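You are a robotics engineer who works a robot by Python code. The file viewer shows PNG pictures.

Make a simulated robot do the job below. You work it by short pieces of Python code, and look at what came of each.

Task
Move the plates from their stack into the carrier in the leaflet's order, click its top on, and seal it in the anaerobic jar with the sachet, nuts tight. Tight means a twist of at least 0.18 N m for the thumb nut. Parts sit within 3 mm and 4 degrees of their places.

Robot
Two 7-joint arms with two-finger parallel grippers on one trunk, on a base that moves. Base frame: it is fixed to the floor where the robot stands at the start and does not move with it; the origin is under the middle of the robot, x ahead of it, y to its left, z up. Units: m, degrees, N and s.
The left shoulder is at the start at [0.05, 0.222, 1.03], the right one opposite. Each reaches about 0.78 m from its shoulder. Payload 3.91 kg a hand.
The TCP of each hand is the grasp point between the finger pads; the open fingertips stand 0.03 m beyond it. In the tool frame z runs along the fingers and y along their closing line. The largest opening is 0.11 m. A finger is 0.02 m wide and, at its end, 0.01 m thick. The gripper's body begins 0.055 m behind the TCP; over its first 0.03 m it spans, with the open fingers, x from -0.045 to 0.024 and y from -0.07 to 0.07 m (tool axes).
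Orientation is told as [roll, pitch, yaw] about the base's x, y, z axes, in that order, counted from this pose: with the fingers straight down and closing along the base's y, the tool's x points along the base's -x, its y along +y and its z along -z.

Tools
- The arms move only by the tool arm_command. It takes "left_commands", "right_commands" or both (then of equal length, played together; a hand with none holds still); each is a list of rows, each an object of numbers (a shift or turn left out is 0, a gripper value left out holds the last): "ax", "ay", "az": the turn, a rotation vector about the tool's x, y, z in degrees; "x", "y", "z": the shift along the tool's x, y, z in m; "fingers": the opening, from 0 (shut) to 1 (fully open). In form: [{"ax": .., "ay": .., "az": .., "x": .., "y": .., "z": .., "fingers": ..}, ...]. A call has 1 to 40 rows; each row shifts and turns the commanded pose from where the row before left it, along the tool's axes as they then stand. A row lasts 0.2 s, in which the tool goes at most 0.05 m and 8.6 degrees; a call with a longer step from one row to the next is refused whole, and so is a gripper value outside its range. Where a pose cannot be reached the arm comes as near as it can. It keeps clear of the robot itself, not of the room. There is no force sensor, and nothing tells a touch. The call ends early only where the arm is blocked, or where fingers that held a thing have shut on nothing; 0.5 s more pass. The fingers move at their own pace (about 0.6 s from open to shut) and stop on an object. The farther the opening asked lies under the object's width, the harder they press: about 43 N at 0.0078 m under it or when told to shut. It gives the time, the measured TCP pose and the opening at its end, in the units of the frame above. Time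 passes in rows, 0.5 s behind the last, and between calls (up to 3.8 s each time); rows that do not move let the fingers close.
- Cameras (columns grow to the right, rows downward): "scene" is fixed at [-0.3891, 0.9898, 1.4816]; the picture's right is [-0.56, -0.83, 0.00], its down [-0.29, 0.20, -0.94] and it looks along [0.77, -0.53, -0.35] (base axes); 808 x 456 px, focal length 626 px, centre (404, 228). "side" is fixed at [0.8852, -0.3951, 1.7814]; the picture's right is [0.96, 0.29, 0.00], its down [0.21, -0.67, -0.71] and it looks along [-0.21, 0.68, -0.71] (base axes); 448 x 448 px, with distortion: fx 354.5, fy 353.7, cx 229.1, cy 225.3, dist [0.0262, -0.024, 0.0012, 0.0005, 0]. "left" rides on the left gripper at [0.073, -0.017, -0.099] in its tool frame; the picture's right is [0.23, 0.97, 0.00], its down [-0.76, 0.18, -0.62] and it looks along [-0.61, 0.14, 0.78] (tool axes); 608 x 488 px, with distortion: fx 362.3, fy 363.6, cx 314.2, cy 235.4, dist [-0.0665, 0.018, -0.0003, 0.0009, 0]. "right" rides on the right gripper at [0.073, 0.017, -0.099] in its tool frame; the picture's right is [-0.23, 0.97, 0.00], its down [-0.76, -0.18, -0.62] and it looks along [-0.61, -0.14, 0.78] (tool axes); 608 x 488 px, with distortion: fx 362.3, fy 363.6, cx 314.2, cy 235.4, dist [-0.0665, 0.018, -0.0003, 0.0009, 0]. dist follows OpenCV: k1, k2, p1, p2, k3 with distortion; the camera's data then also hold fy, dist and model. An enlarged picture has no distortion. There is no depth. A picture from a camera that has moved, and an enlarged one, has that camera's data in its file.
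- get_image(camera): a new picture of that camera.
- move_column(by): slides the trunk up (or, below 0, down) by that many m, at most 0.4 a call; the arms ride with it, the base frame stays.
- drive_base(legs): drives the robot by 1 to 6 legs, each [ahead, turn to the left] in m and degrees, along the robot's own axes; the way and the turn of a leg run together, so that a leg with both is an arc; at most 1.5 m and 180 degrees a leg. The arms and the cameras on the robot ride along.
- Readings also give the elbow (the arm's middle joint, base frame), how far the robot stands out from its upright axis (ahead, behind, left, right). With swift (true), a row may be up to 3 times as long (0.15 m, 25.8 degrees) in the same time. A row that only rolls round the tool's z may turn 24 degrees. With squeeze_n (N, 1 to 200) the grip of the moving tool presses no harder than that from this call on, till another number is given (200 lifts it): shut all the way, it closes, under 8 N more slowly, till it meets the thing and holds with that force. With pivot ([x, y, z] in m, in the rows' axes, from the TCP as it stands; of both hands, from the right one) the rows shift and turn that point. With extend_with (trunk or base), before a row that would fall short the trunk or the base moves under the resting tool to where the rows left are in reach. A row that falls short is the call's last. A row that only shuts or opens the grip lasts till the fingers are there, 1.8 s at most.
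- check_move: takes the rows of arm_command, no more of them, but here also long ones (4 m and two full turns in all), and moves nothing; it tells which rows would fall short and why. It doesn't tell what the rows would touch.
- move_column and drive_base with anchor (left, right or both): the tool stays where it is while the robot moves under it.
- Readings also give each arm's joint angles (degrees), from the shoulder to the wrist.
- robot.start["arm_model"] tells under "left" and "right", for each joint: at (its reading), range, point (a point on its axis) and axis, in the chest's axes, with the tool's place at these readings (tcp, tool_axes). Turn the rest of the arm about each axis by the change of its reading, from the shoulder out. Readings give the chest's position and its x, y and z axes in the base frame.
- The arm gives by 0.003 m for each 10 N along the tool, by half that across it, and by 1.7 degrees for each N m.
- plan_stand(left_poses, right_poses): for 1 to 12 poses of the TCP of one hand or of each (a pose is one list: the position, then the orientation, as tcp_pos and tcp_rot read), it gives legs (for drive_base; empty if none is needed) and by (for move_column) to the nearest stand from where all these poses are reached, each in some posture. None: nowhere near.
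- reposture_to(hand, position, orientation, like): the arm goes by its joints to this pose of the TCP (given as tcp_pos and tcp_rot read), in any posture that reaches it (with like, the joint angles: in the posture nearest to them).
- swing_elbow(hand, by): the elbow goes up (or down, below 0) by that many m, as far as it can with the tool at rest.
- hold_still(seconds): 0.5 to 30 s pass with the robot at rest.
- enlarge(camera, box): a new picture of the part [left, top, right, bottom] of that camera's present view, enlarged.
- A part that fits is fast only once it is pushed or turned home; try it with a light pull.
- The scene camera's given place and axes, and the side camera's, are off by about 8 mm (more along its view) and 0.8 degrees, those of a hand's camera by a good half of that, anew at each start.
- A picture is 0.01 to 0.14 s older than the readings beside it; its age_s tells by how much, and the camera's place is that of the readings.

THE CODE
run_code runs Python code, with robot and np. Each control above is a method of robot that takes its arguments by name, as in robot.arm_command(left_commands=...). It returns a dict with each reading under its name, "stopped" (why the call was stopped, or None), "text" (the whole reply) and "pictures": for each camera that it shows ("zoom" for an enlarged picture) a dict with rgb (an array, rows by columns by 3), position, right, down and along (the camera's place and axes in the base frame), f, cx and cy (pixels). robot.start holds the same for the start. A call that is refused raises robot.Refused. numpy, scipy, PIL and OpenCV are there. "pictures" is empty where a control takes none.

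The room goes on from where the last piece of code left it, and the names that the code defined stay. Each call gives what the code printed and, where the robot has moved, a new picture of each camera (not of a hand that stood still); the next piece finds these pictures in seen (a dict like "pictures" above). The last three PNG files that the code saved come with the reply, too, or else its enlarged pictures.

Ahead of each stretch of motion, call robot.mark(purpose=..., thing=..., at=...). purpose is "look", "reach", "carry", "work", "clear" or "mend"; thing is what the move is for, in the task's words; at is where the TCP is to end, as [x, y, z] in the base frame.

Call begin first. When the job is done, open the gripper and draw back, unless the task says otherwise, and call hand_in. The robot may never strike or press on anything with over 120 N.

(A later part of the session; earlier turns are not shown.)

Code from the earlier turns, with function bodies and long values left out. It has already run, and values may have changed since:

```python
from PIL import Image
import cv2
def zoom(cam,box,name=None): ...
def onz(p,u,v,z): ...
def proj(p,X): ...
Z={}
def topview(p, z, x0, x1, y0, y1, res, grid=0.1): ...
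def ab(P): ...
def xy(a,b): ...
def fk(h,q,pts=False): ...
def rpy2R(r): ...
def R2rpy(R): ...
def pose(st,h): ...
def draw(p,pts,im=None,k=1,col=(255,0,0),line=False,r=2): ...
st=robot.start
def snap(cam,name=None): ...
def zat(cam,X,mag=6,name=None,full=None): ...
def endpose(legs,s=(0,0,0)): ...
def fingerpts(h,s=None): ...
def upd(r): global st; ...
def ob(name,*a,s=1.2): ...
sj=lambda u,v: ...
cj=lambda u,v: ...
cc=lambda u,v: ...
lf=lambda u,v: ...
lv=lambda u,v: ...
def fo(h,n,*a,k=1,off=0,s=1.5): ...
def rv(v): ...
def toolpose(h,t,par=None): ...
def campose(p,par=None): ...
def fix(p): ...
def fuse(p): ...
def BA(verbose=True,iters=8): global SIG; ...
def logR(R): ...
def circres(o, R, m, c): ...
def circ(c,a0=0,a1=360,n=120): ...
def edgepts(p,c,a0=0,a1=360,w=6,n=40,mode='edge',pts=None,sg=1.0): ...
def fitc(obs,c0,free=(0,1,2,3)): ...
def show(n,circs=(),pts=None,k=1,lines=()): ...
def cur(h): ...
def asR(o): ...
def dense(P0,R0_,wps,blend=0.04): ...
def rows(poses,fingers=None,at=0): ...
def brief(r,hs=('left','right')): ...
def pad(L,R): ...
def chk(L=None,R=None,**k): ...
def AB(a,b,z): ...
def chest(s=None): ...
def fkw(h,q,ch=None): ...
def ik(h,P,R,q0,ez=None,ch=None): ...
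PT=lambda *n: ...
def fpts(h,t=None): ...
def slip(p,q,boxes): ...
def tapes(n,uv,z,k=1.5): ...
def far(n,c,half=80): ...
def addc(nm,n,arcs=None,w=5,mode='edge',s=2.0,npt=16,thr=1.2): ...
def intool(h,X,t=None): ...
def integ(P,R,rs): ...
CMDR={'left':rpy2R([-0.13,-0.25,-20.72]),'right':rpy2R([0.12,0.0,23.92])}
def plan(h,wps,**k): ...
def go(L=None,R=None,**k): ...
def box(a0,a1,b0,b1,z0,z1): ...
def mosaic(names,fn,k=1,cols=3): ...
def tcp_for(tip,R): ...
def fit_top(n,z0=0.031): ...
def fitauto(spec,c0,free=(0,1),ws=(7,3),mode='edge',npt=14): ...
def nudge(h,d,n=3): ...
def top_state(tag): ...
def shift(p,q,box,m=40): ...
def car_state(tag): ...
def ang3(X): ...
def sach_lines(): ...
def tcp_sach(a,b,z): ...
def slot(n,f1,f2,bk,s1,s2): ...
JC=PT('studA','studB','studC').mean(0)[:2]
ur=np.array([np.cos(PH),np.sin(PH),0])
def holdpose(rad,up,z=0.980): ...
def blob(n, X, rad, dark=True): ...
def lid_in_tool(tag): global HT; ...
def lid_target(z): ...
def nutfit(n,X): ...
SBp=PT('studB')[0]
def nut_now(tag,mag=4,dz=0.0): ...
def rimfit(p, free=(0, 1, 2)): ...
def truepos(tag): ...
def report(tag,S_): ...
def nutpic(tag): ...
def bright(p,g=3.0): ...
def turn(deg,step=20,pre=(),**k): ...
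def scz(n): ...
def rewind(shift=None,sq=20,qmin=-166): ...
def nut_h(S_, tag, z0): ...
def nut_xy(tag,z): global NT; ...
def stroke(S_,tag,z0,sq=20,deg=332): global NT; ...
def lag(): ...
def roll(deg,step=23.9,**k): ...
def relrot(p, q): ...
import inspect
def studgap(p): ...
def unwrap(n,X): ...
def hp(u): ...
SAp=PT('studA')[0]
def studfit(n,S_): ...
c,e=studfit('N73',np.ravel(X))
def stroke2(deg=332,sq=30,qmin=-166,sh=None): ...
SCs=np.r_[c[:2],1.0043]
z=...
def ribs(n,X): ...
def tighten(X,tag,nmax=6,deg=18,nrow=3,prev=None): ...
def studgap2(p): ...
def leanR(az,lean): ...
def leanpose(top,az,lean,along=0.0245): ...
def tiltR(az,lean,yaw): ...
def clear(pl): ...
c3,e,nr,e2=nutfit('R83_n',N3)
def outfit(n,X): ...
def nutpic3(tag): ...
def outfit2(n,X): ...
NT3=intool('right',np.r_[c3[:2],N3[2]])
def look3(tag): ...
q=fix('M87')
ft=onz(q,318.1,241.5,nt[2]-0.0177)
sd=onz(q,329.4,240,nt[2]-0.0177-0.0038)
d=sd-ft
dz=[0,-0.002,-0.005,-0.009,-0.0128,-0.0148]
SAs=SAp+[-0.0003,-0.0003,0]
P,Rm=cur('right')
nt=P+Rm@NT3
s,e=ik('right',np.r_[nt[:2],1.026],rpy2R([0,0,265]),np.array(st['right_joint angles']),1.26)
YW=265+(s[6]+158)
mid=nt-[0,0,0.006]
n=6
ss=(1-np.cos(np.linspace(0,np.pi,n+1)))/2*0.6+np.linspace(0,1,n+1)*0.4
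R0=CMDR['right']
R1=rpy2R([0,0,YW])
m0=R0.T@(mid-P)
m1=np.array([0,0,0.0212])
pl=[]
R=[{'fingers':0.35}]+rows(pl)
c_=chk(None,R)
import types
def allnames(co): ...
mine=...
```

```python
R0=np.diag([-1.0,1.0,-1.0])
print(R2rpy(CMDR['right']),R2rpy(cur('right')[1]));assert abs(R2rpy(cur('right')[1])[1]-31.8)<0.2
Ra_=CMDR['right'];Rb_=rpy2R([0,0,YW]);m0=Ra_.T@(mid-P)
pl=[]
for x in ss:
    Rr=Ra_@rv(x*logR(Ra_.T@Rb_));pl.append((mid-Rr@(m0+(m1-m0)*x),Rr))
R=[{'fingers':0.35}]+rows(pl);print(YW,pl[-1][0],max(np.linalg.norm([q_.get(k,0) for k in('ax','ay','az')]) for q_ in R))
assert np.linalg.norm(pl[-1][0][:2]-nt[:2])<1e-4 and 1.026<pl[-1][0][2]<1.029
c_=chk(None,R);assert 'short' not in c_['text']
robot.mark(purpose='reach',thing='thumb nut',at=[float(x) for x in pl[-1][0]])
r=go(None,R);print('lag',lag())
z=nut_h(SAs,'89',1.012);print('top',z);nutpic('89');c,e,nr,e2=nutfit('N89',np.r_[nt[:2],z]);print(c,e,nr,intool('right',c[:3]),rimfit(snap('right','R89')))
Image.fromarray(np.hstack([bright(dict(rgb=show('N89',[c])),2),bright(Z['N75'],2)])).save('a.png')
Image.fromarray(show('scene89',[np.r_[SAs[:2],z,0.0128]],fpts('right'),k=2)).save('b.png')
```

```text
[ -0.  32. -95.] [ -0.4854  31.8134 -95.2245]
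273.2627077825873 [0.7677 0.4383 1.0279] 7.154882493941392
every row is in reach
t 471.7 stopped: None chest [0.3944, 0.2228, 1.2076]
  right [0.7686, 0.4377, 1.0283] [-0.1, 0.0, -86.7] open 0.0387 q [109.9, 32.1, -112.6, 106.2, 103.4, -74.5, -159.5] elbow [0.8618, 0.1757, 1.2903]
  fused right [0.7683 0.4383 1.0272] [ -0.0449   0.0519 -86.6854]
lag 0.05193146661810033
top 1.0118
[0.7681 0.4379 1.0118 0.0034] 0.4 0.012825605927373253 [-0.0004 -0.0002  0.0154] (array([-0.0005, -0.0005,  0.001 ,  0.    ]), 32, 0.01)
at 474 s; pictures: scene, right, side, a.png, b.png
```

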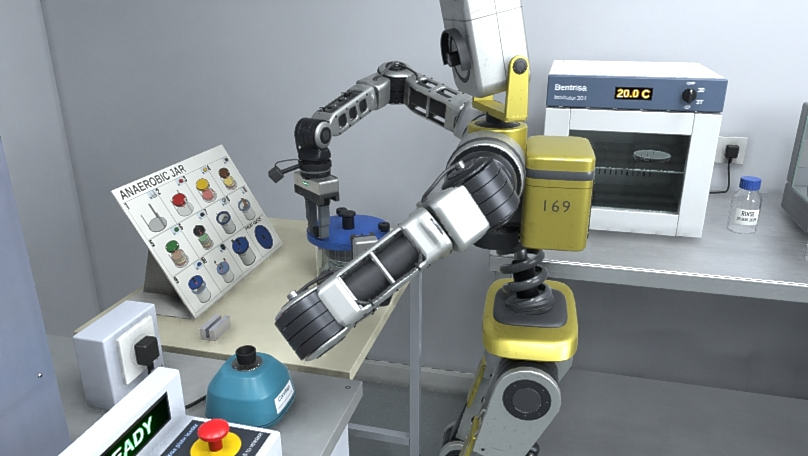

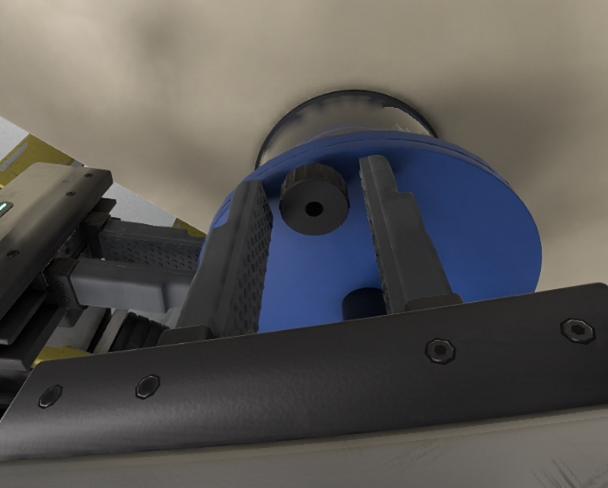

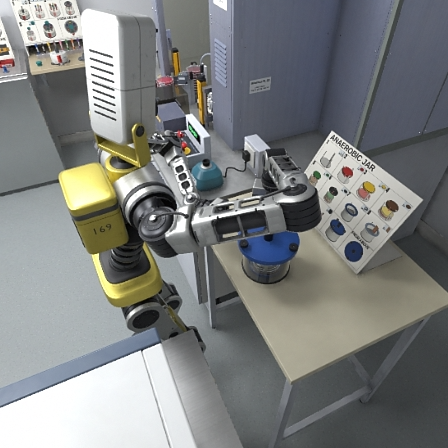

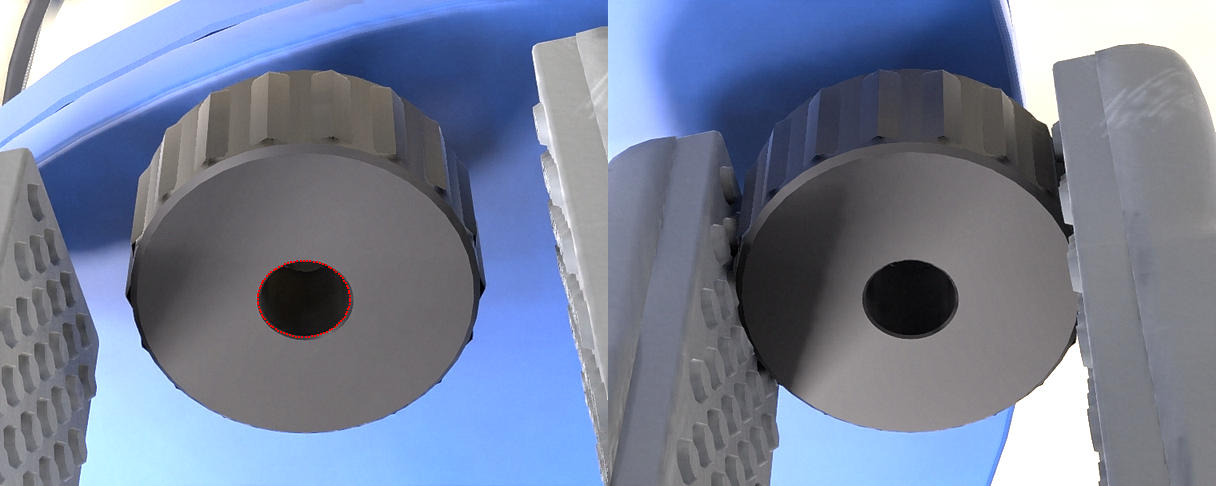

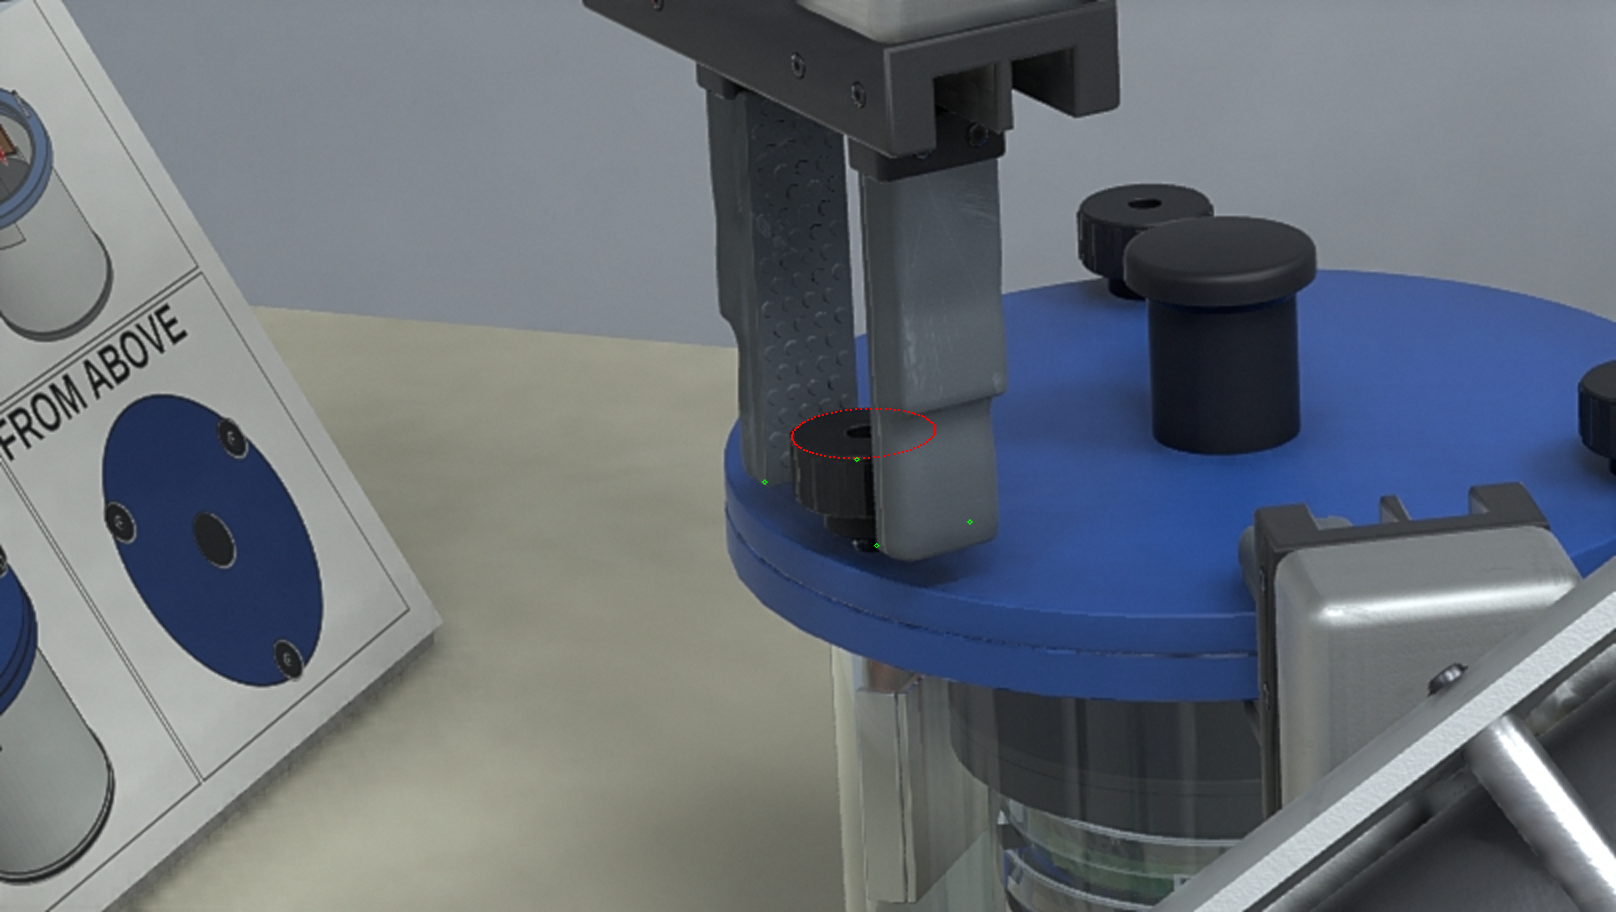

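```python
robot.mark(purpose='work',thing='thumb nut',at=[float(SAs[0]),float(SAs[1]),1.024])
r=go(None,[{'fingers':0.0},{'z':0.003}]+[{'az':325/14}]*14,squeeze_n=30);print('lag',lag())
assert not r['stopped'] and 0.022<r['right_opening']<0.027
nutpic('90');tags=['N90'];z2=nut_h(SAs,'90',1.011);print('== top',z2)
if 0.0005<z-z2<0.0015:
    z=z2
    for i in range(3):
        stroke2(sh={'z':0.0008} if i==1 else None);tg='90%d'%i;nutpic(tg);tags.append('N'+tg);z2=nut_h(SAs,tg,z-0.001);print('== top',z2,'lag',lag())
        if not 0.0005<z-z2<0.0014: break
        z=z2
Image.fromarray(np.hstack([bright(Z[k])[:,80:530] for k in tags])).save('a.png')
Image.fromarray(show('scene'+tags[-1][1:],[np.r_[SAs[:2],z2,0.0128]],k=2)).save('b.png')
```

```text
t 479.4 stopped: None chest [0.3942, 0.2227, 1.2076]
  right [0.7682, 0.4376, 1.0255] [0.0, 0.1, -51.2] open 0.024 q [122.2, 25.6, -128.7, 106.2, 114.5, -62.0, 160.5] elbow [0.8382, 0.1882, 1.3442]
  fused right [0.7676 0.4381 1.0256] [  0.0054   0.0689 -51.2975]
lag 0.43978012219929496
== top 1.011
t 488.8 stopped: None chest [0.3944, 0.2232, 1.2076]
  right [0.7686, 0.4385, 1.0231] [-0.1, 0.3, -56.9] open 0.0241 q [122.3, 25.3, -129.3, 106.3, 114.7, -61.0, 166.1] elbow [0.8343, 0.1935, 1.3437]
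  fused right [0.7679 0.4393 1.0227] [ -0.1558   0.3289 -56.8936]
== top 1.0101 lag 0.34373588078037187
t 498.5 stopped: None chest [0.3946, 0.2228, 1.2074]
  right [0.7677, 0.4373, 1.0226] [-0.2, 0.0, -56.9] open 0.0244 q [121.4, 25.7, -128.4, 106.1, 113.9, -62.0, 166.4] elbow [0.8369, 0.1888, 1.3394]
  fused right [0.7682 0.438  1.022 ] [ -0.2836   0.0413 -56.9684]
== top 1.0091 lag 0.16886221785028965
t 507.9 stopped: None chest [0.3945, 0.223, 1.208]
  right [0.7674, 0.4381, 1.0229] [0.0, 0.3, -56.5] open 0.025 q [121.0, 26.1, -127.8, 106.3, 113.2, -62.2, 166.4] elbow [0.8387, 0.1881, 1.3388]
  fused right [0.7671 0.4386 1.0229] [ -0.0205   0.3084 -56.5273]
== top 1.0081000000000002 lag 0.20997379405162064
at 510 s; pictures: scene, right, side, a.png, b.png
```

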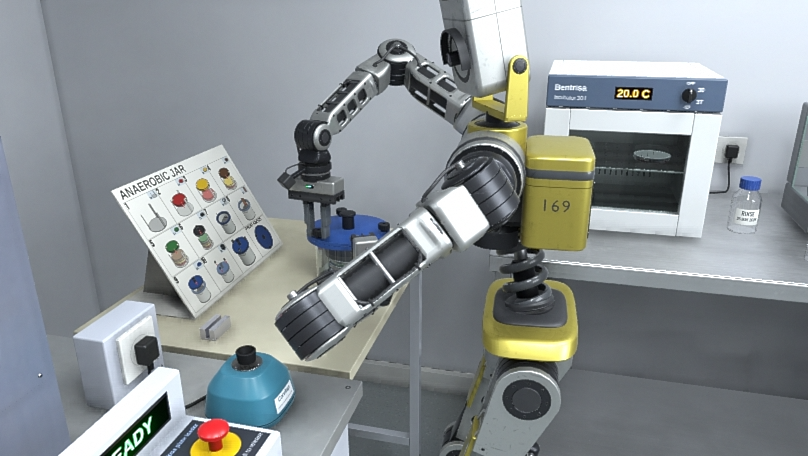

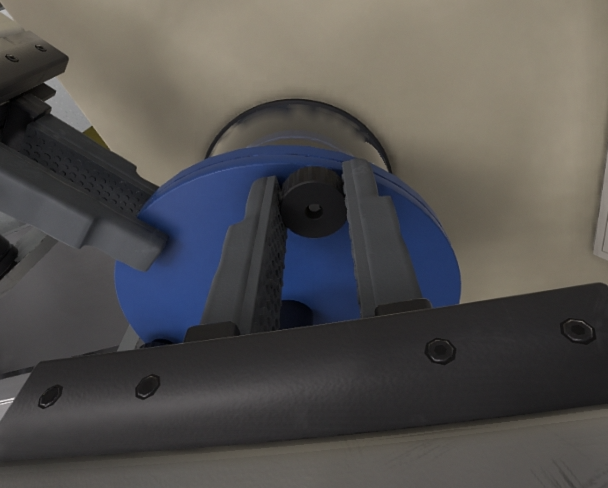

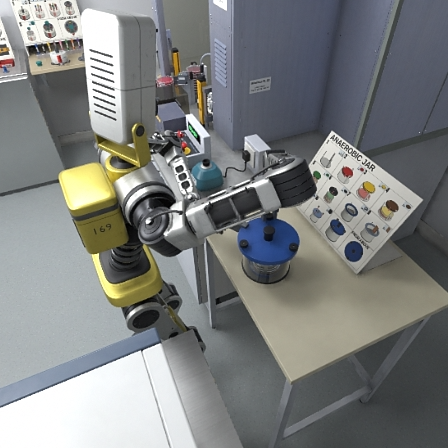

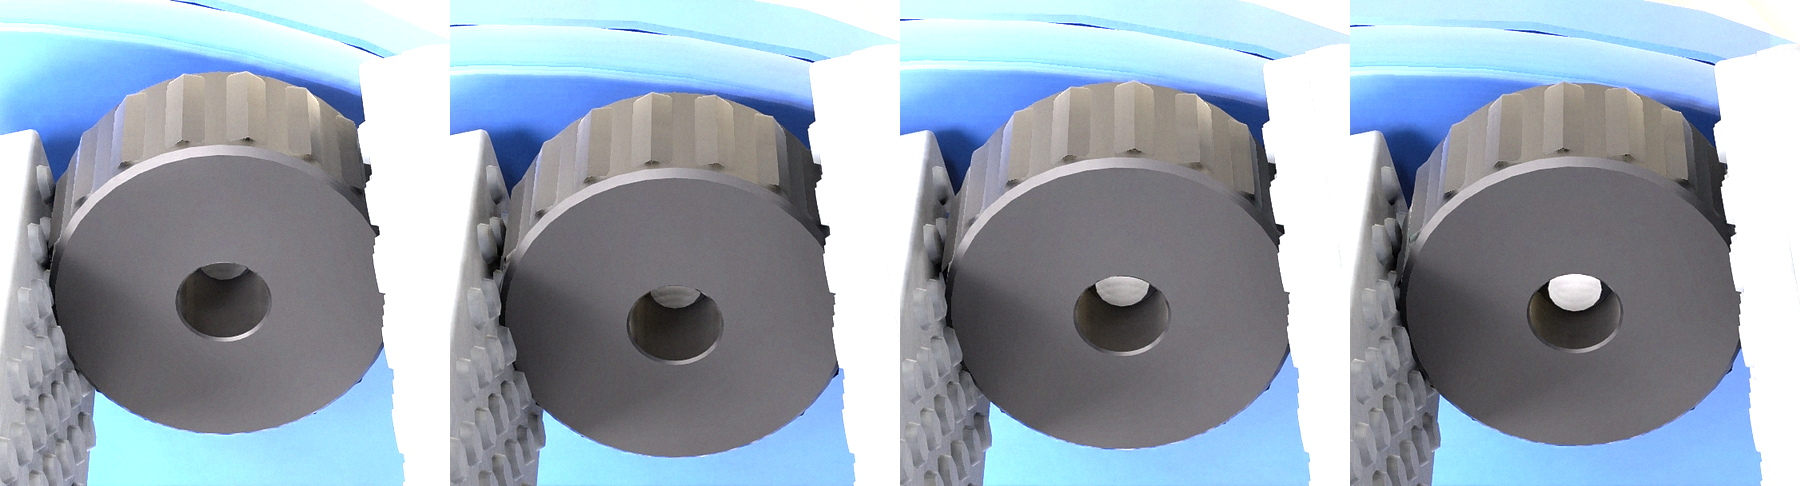

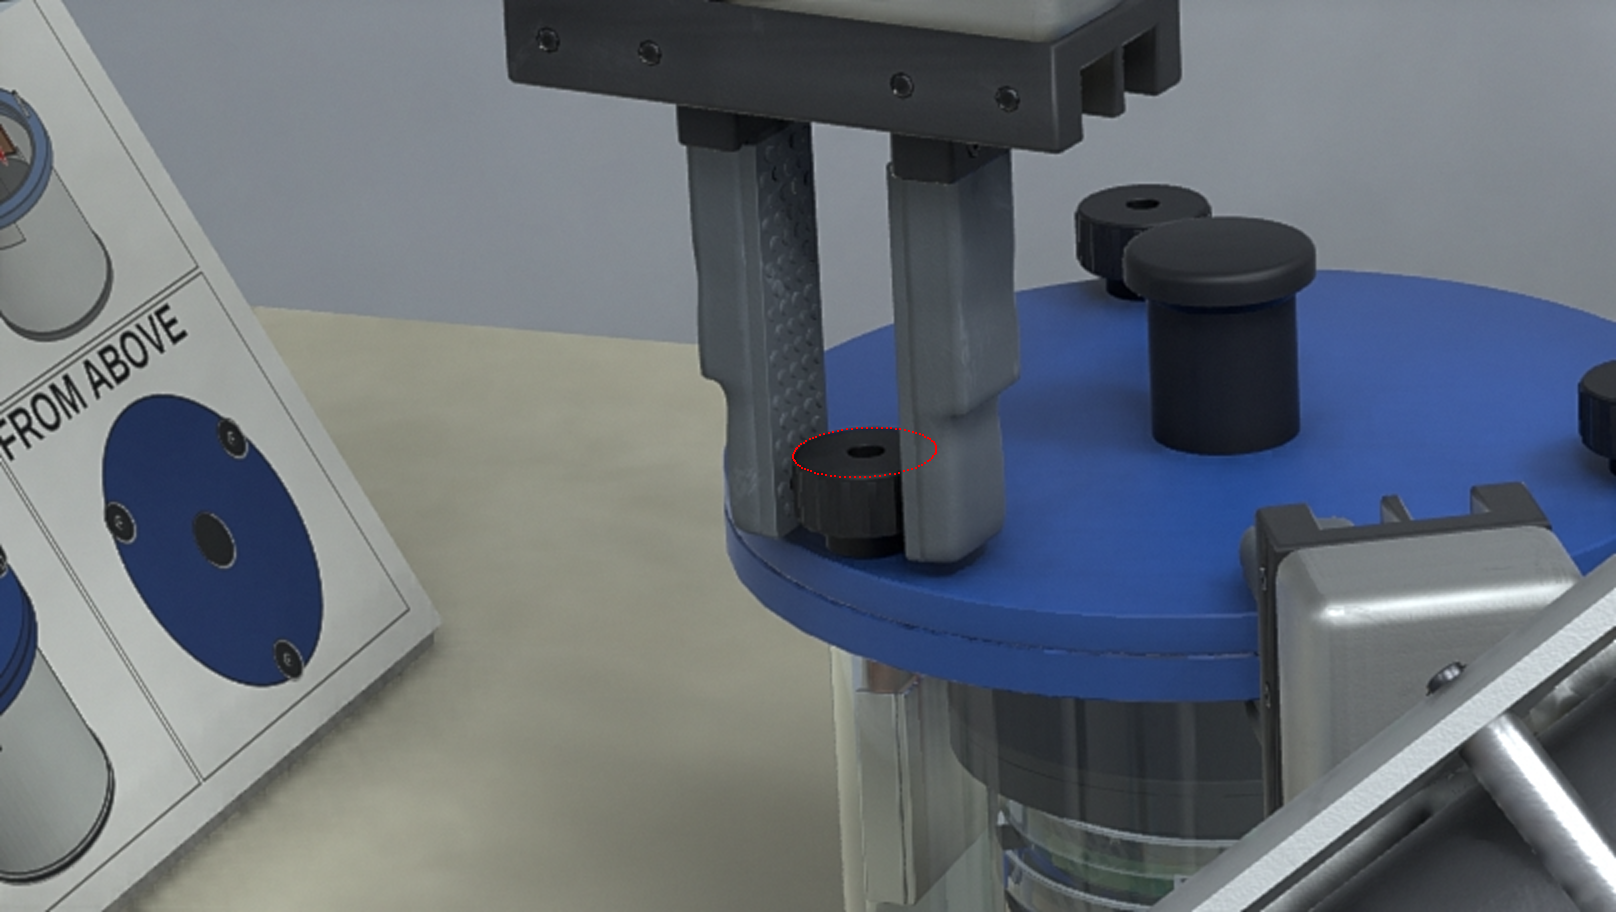

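```python
XA=np.r_[SAs[:2],1.0076]
back=st['right_joint angles'][6]+166;nb=int(np.ceil(back/23.9))
r=go(None,[{'fingers':0.33}]+[{'az':-back/nb}]*nb+[{'fingers':0.0}]+[{'az':20}]*6+[{'az':10}]*7+[{'az':6}]*7,squeeze_n=200)
assert not r['stopped'] and 0.022<r['right_opening']<0.027
nutpic('91');ph=ribs('N91',XA);print(ph,'lag',lag(),studgap2(Z['N91']))
o,ph=tighten(XA,'91',4,prev=ph[0])
for k in ['N91']+o: print(k,np.round(studgap2(Z[k]),2),ribs(k,XA))
Image.fromarray(np.hstack([bright(Z[k])[:,80:530] for k in (['N91']+o)[-4:]])).save('a.png')
```

```text
t 520.2 stopped: None chest [0.3939, 0.2226, 1.208]
  right [0.7676, 0.4378, 1.0231] [0.0, 0.0, 44.3] open 0.0244 q [112.5, 30.7, -117.0, 106.2, 105.3, -70.9, 68.8] elbow [0.8567, 0.1778, 1.3022]
  fused right [0.7676 0.4377 1.023 ] [ 0.0493  0.0192 44.2883]
(np.float64(11.0), np.float64(3.1)) lag 0.6256371978122104 (np.float64(39.675201614432524), np.int64(305), np.int64(284))
t 522.7 stopped: None chest [0.394, 0.2226, 1.2084]
  right [0.7672, 0.4376, 1.0231] [0.0, 0.0, 27.1] open 0.0239 q [113.8, 30.0, -118.6, 106.4, 106.2, -69.6, 86.1] elbow [0.857, 0.1817, 1.3089]
  fused right [0.7671 0.4376 1.0225] [-0.0345 -0.0487 26.878 ]
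== step 0 slip 10.2 lag 1.22 open 0.0239
t 525.1 stopped: None chest [0.3938, 0.2226, 1.2075]
  right [0.7672, 0.4378, 1.0231] [-0.1, 0.4, 8.5] open 0.0249 q [115.3, 29.3, -120.5, 106.0, 108.1, -68.2, 103.6] elbow [0.8522, 0.1818, 1.3163]
  fused right [0.7672 0.4379 1.0222] [-0.1045  0.4176  8.3852]
== step 1 slip 16.8 lag 0.72 open 0.0249
N91 [ 39.68 305.   284.  ] (np.float64(11.0), np.float64(3.1))
N91_0 [ 39.5 306.  287. ] (np.float64(1.2), np.float64(15.9))
N91_1 [ 39.65 308.   289.  ] (np.float64(18.0), np.float64(13.9))
at 526 s; pictures: scene, right, side, a.png
```

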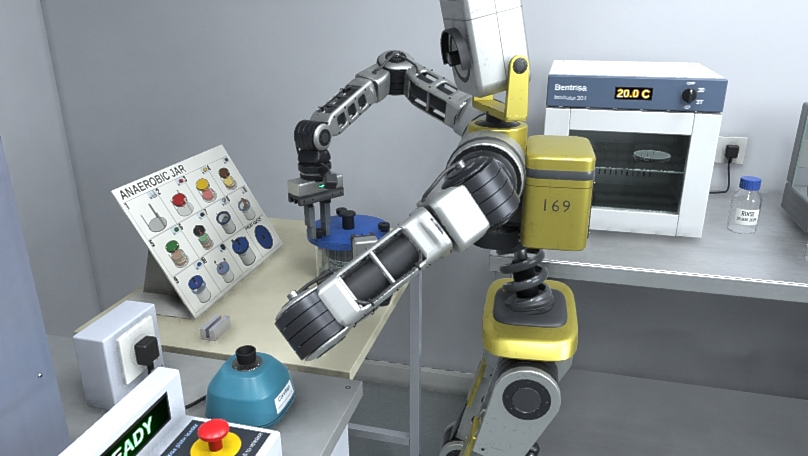

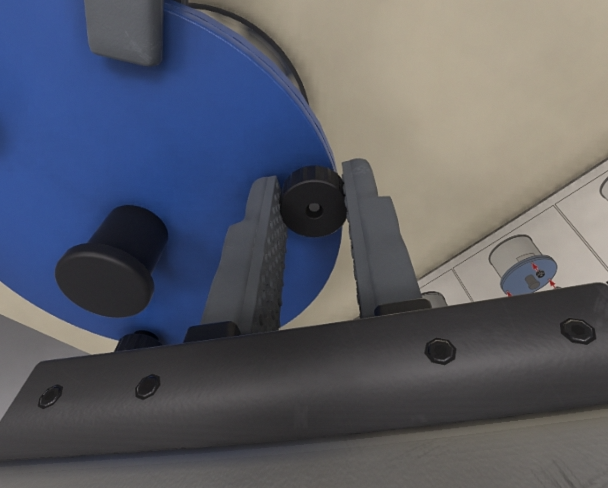

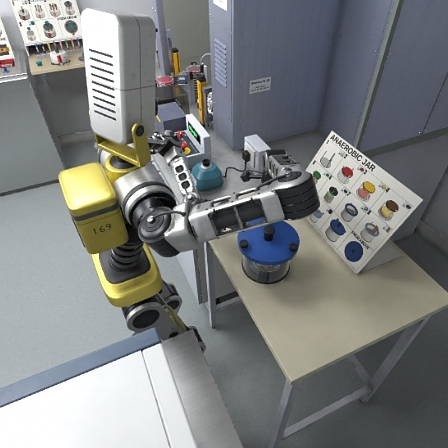

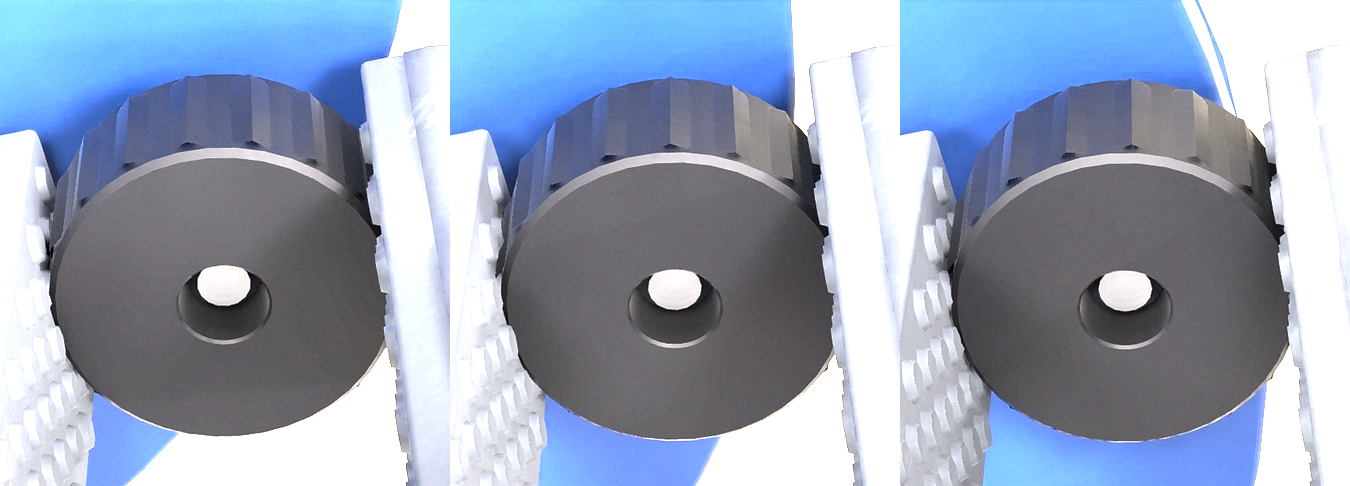

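```python
Pr=cur('right')[0];Pl=cur('left')[0];print(Pl,ur,R2rpy(CMDR['left']),st['left_joint angles'])
plr=plan('right',[(Pr+[0,0,0.06],None),(Pr+[0.0,-0.04,0.125],None)])
R=[{'fingers':0.5}]+rows(plr)
L=[{'fingers':0.45}]+nudge('left',ur*0.075,len(R)-1)
print(len(R),[p.round(4) for p,_ in plr])
sL,eL=ik('left',Pl+ur*0.075,CMDR['left'],np.array(st['left_joint angles']));print(sL.round(0),eL,fkw('left',sL)[2][[3,5]].round(3))
c_=chk(L,R)
if 'short' not in c_['text']:
    robot.mark(purpose='clear',thing='anaerobic jar',at=[float(x) for x in plr[-1][0]])
    r=go(L,R)
```

```text
[0.6837 0.3902 0.9822] [-0.9489  0.3156  0.    ] [  90.0006    0.034  -108.331 ] [55.3, 31.8, -106.6, 120.4, -60.9, -36.4, 20.5]
7 [array([0.7672, 0.4379, 1.0222]), array([0.7672, 0.4379, 1.0306]), array([0.7672, 0.4373, 1.0557]), array([0.7672, 0.4302, 1.0885]), array([0.7672, 0.4155, 1.1186]), array([0.7672, 0.4023, 1.14  ]), array([0.7672, 0.3979, 1.1472])]
[  53.   46. -111.  130.  -73.  -36.   26.] 3.0057261101396074e-07 [[0.251 0.68  1.071]
 [0.432 0.474 0.982]]
every row is in reach
t 531.5 stopped: None chest [0.3939, 0.2216, 1.2079]
  left [0.6129, 0.4158, 0.9818] [90.0, 0.0, -108.5] open 0.0499 q [52.7, 46.8, -110.0, 129.8, -74.7, -35.1, 27.2] elbow [0.2464, 0.6814, 1.0722]
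  right [0.769, 0.3983, 1.1488] [0.0, 0.4, 8.2] open 0.0545 q [129.5, 37.6, -112.8, 108.6, 120.3, -84.0, 99.8] elbow [0.8459, 0.1189, 1.3581]
  fused left [0.6127 0.4156 0.9816] [  90.0859    0.0375 -108.4452]
  fused right [0.769  0.3985 1.1484] [-0.016   0.3729  8.1895]
at 531 s; pictures: scene, right, left, side
```

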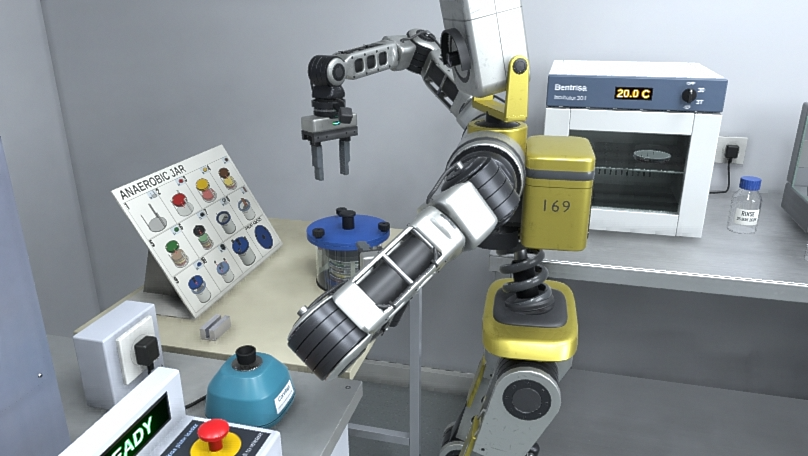

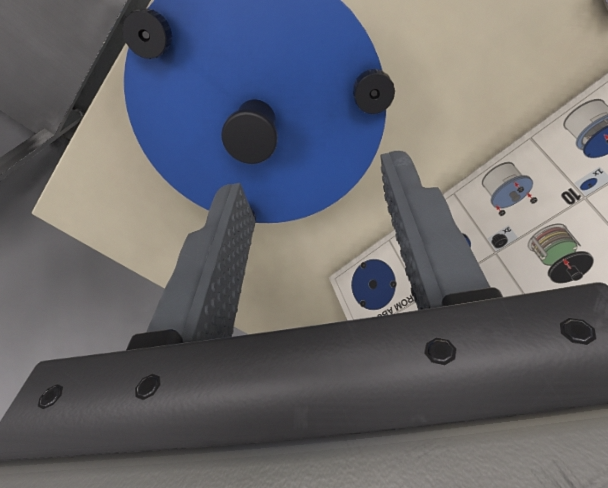

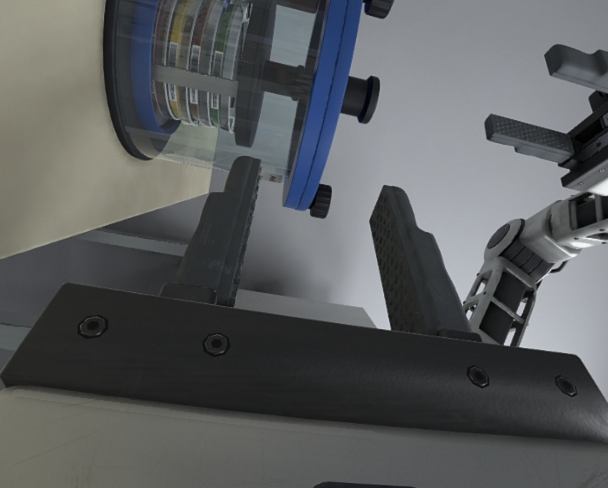

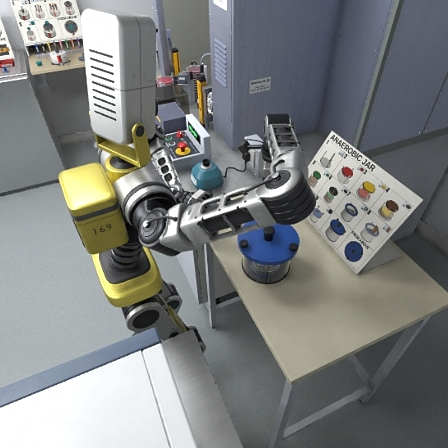

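```python
print('nut tops',nut_h(SAs,'fa',1.0075),nut_h(SBp,'fb',1.0075),nut_h(SCs,'fc',1.0075))
a=zat('scene',np.r_[JC,0.95],4,'sceneF');b=zoom('left',[90,0,400,248]);cc=zat('side',np.r_[JC,0.94],5,'sideF');lf=zoom('side',[280,125,430,275])
Image.fromarray(cv2.resize(a['rgb'],None,fx=2,fy=2,interpolation=cv2.INTER_CUBIC)).save('a.png')
Image.fromarray(np.ascontiguousarray(np.rot90(cv2.resize(bright(b,1.4),None,fx=2,fy=2,interpolation=cv2.INTER_CUBIC)))).save('b.png')
Image.fromarray(np.hstack([cv2.resize(cc['rgb'],(950,950),interpolation=cv2.INTER_CUBIC),cv2.resize(lf['rgb'],(950,950),interpolation=cv2.INTER_CUBIC)])).save('c.png')
```

```text
nut tops 1.0077 1.0075 1.0076
at 531 s; pictures: a.png, b.png, c.png
```

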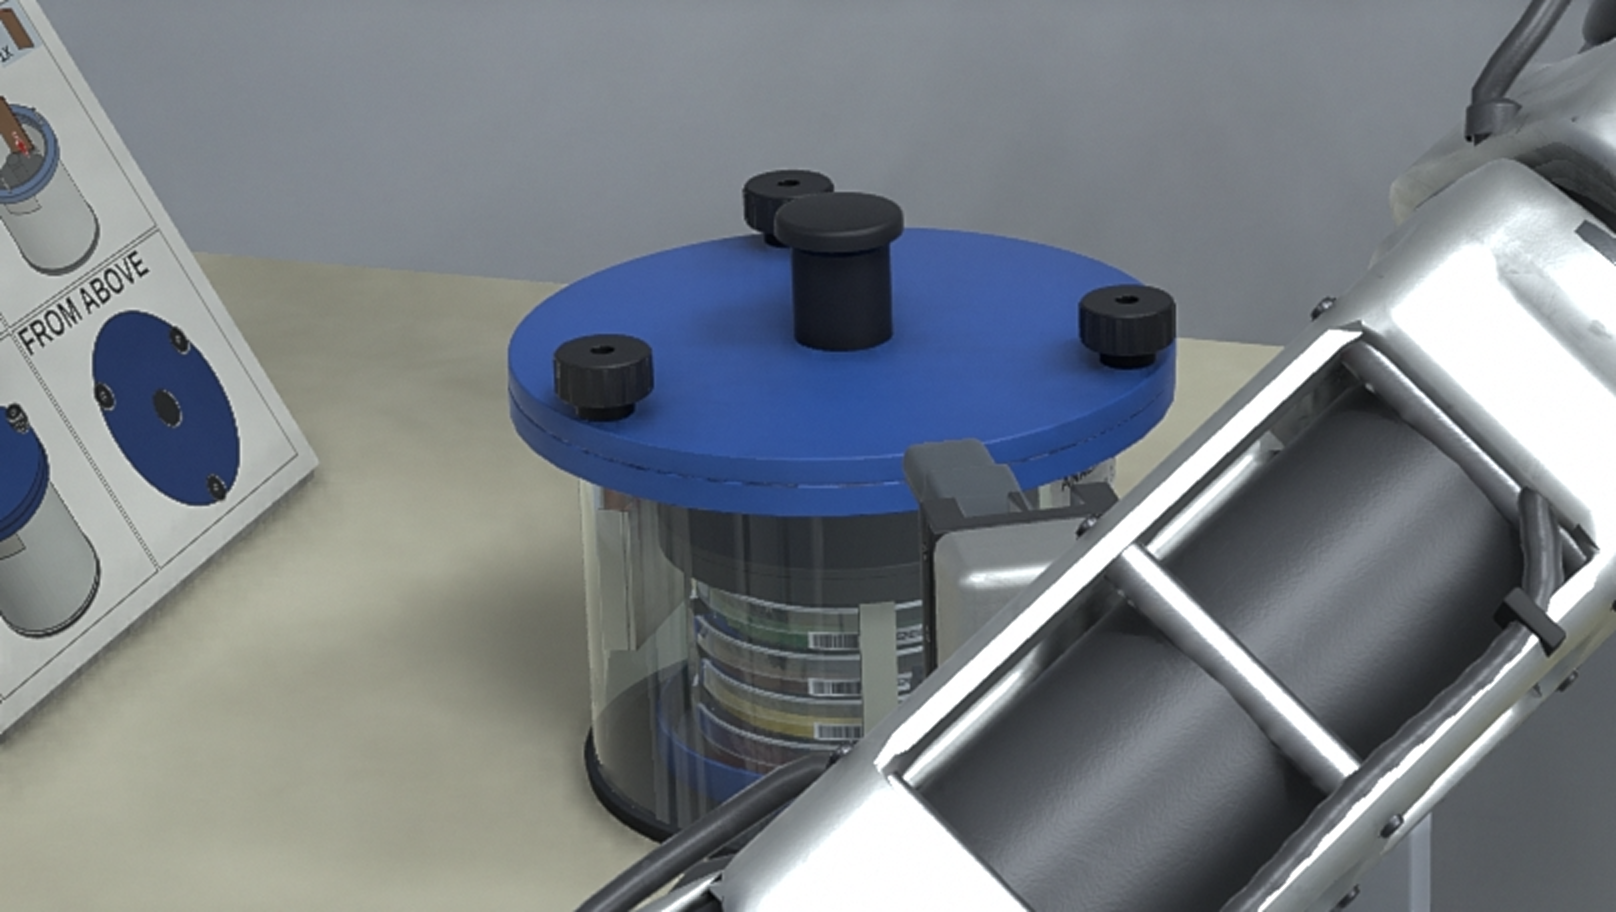

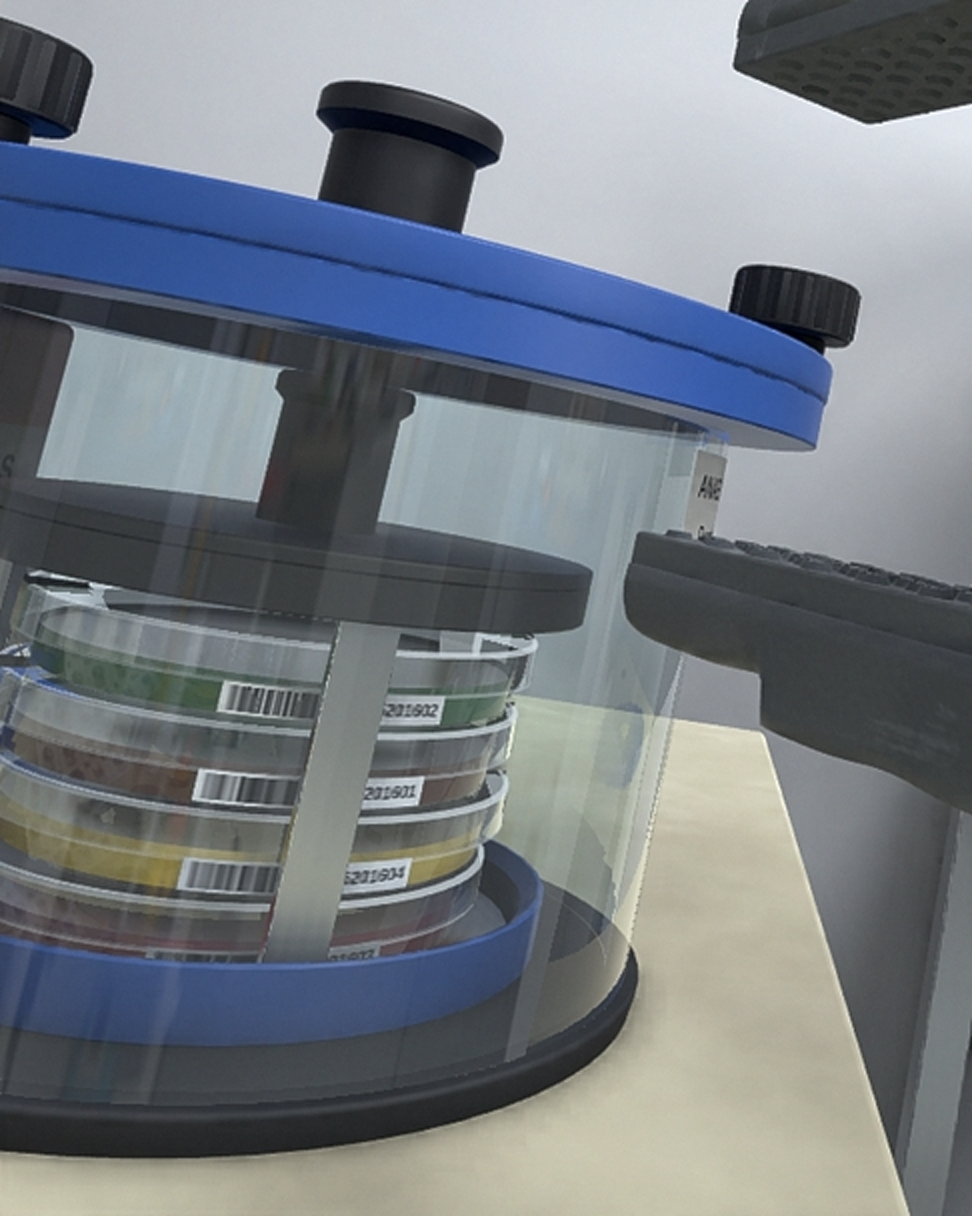

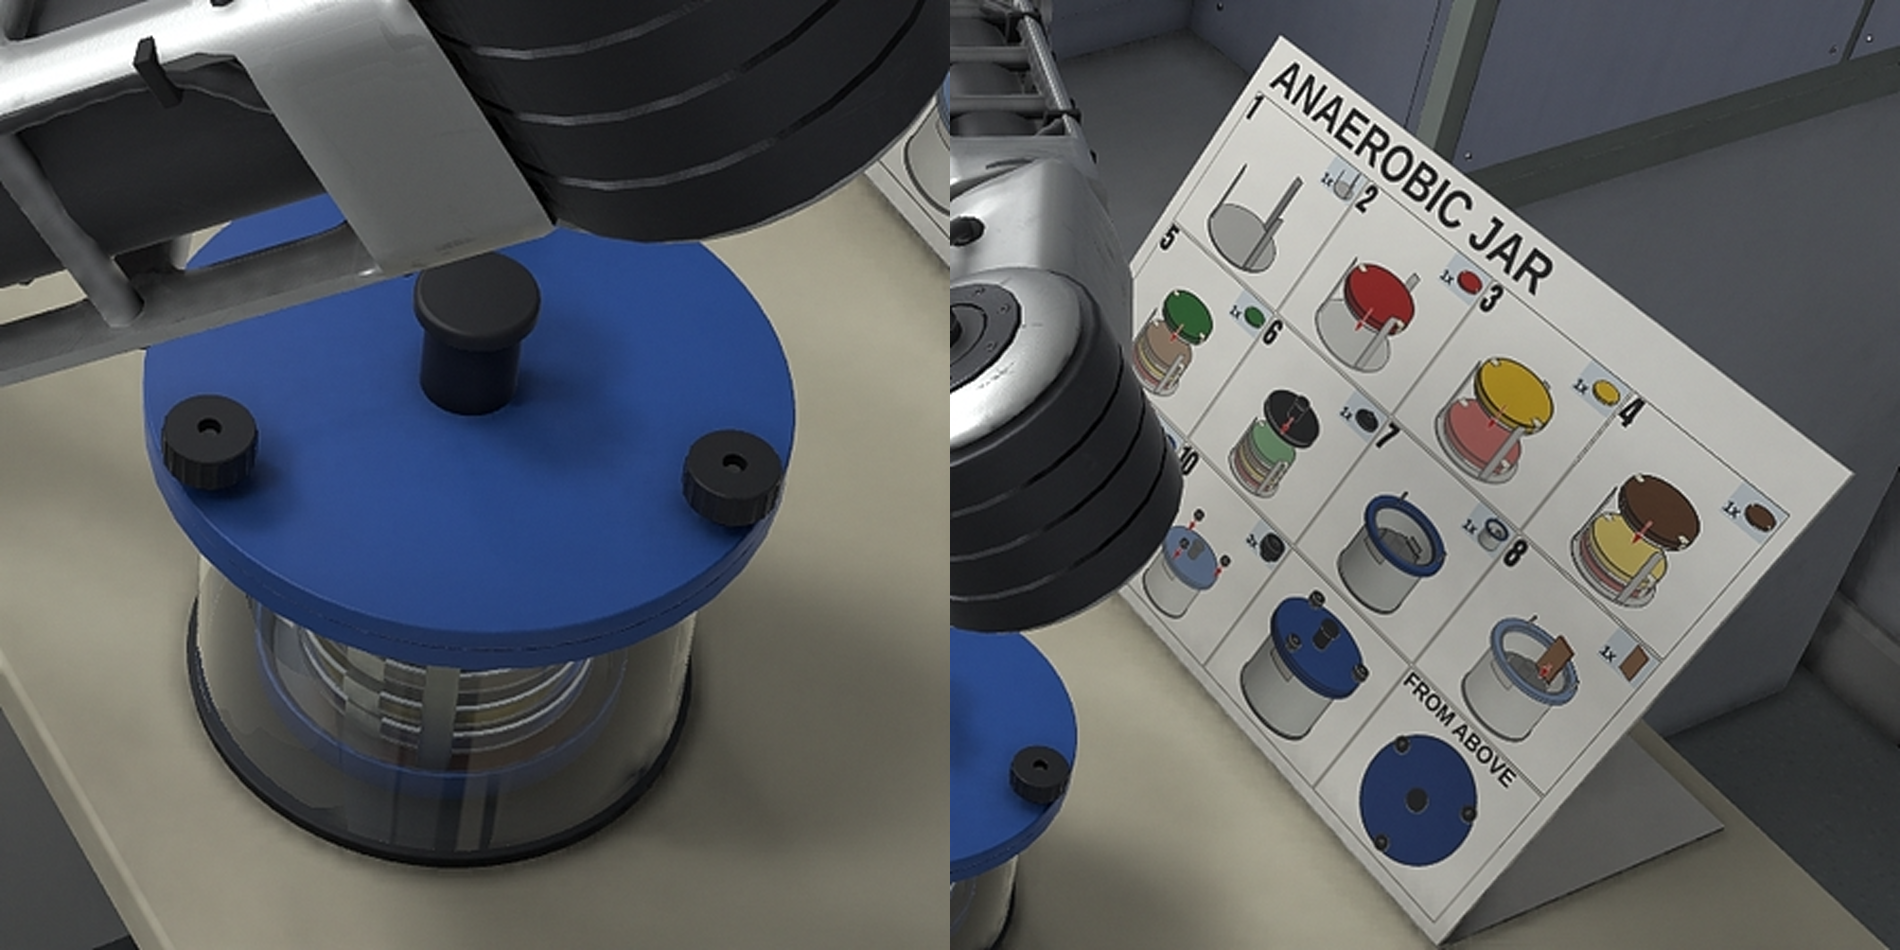

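Request:
hand_in()

```text
Handed in.
```

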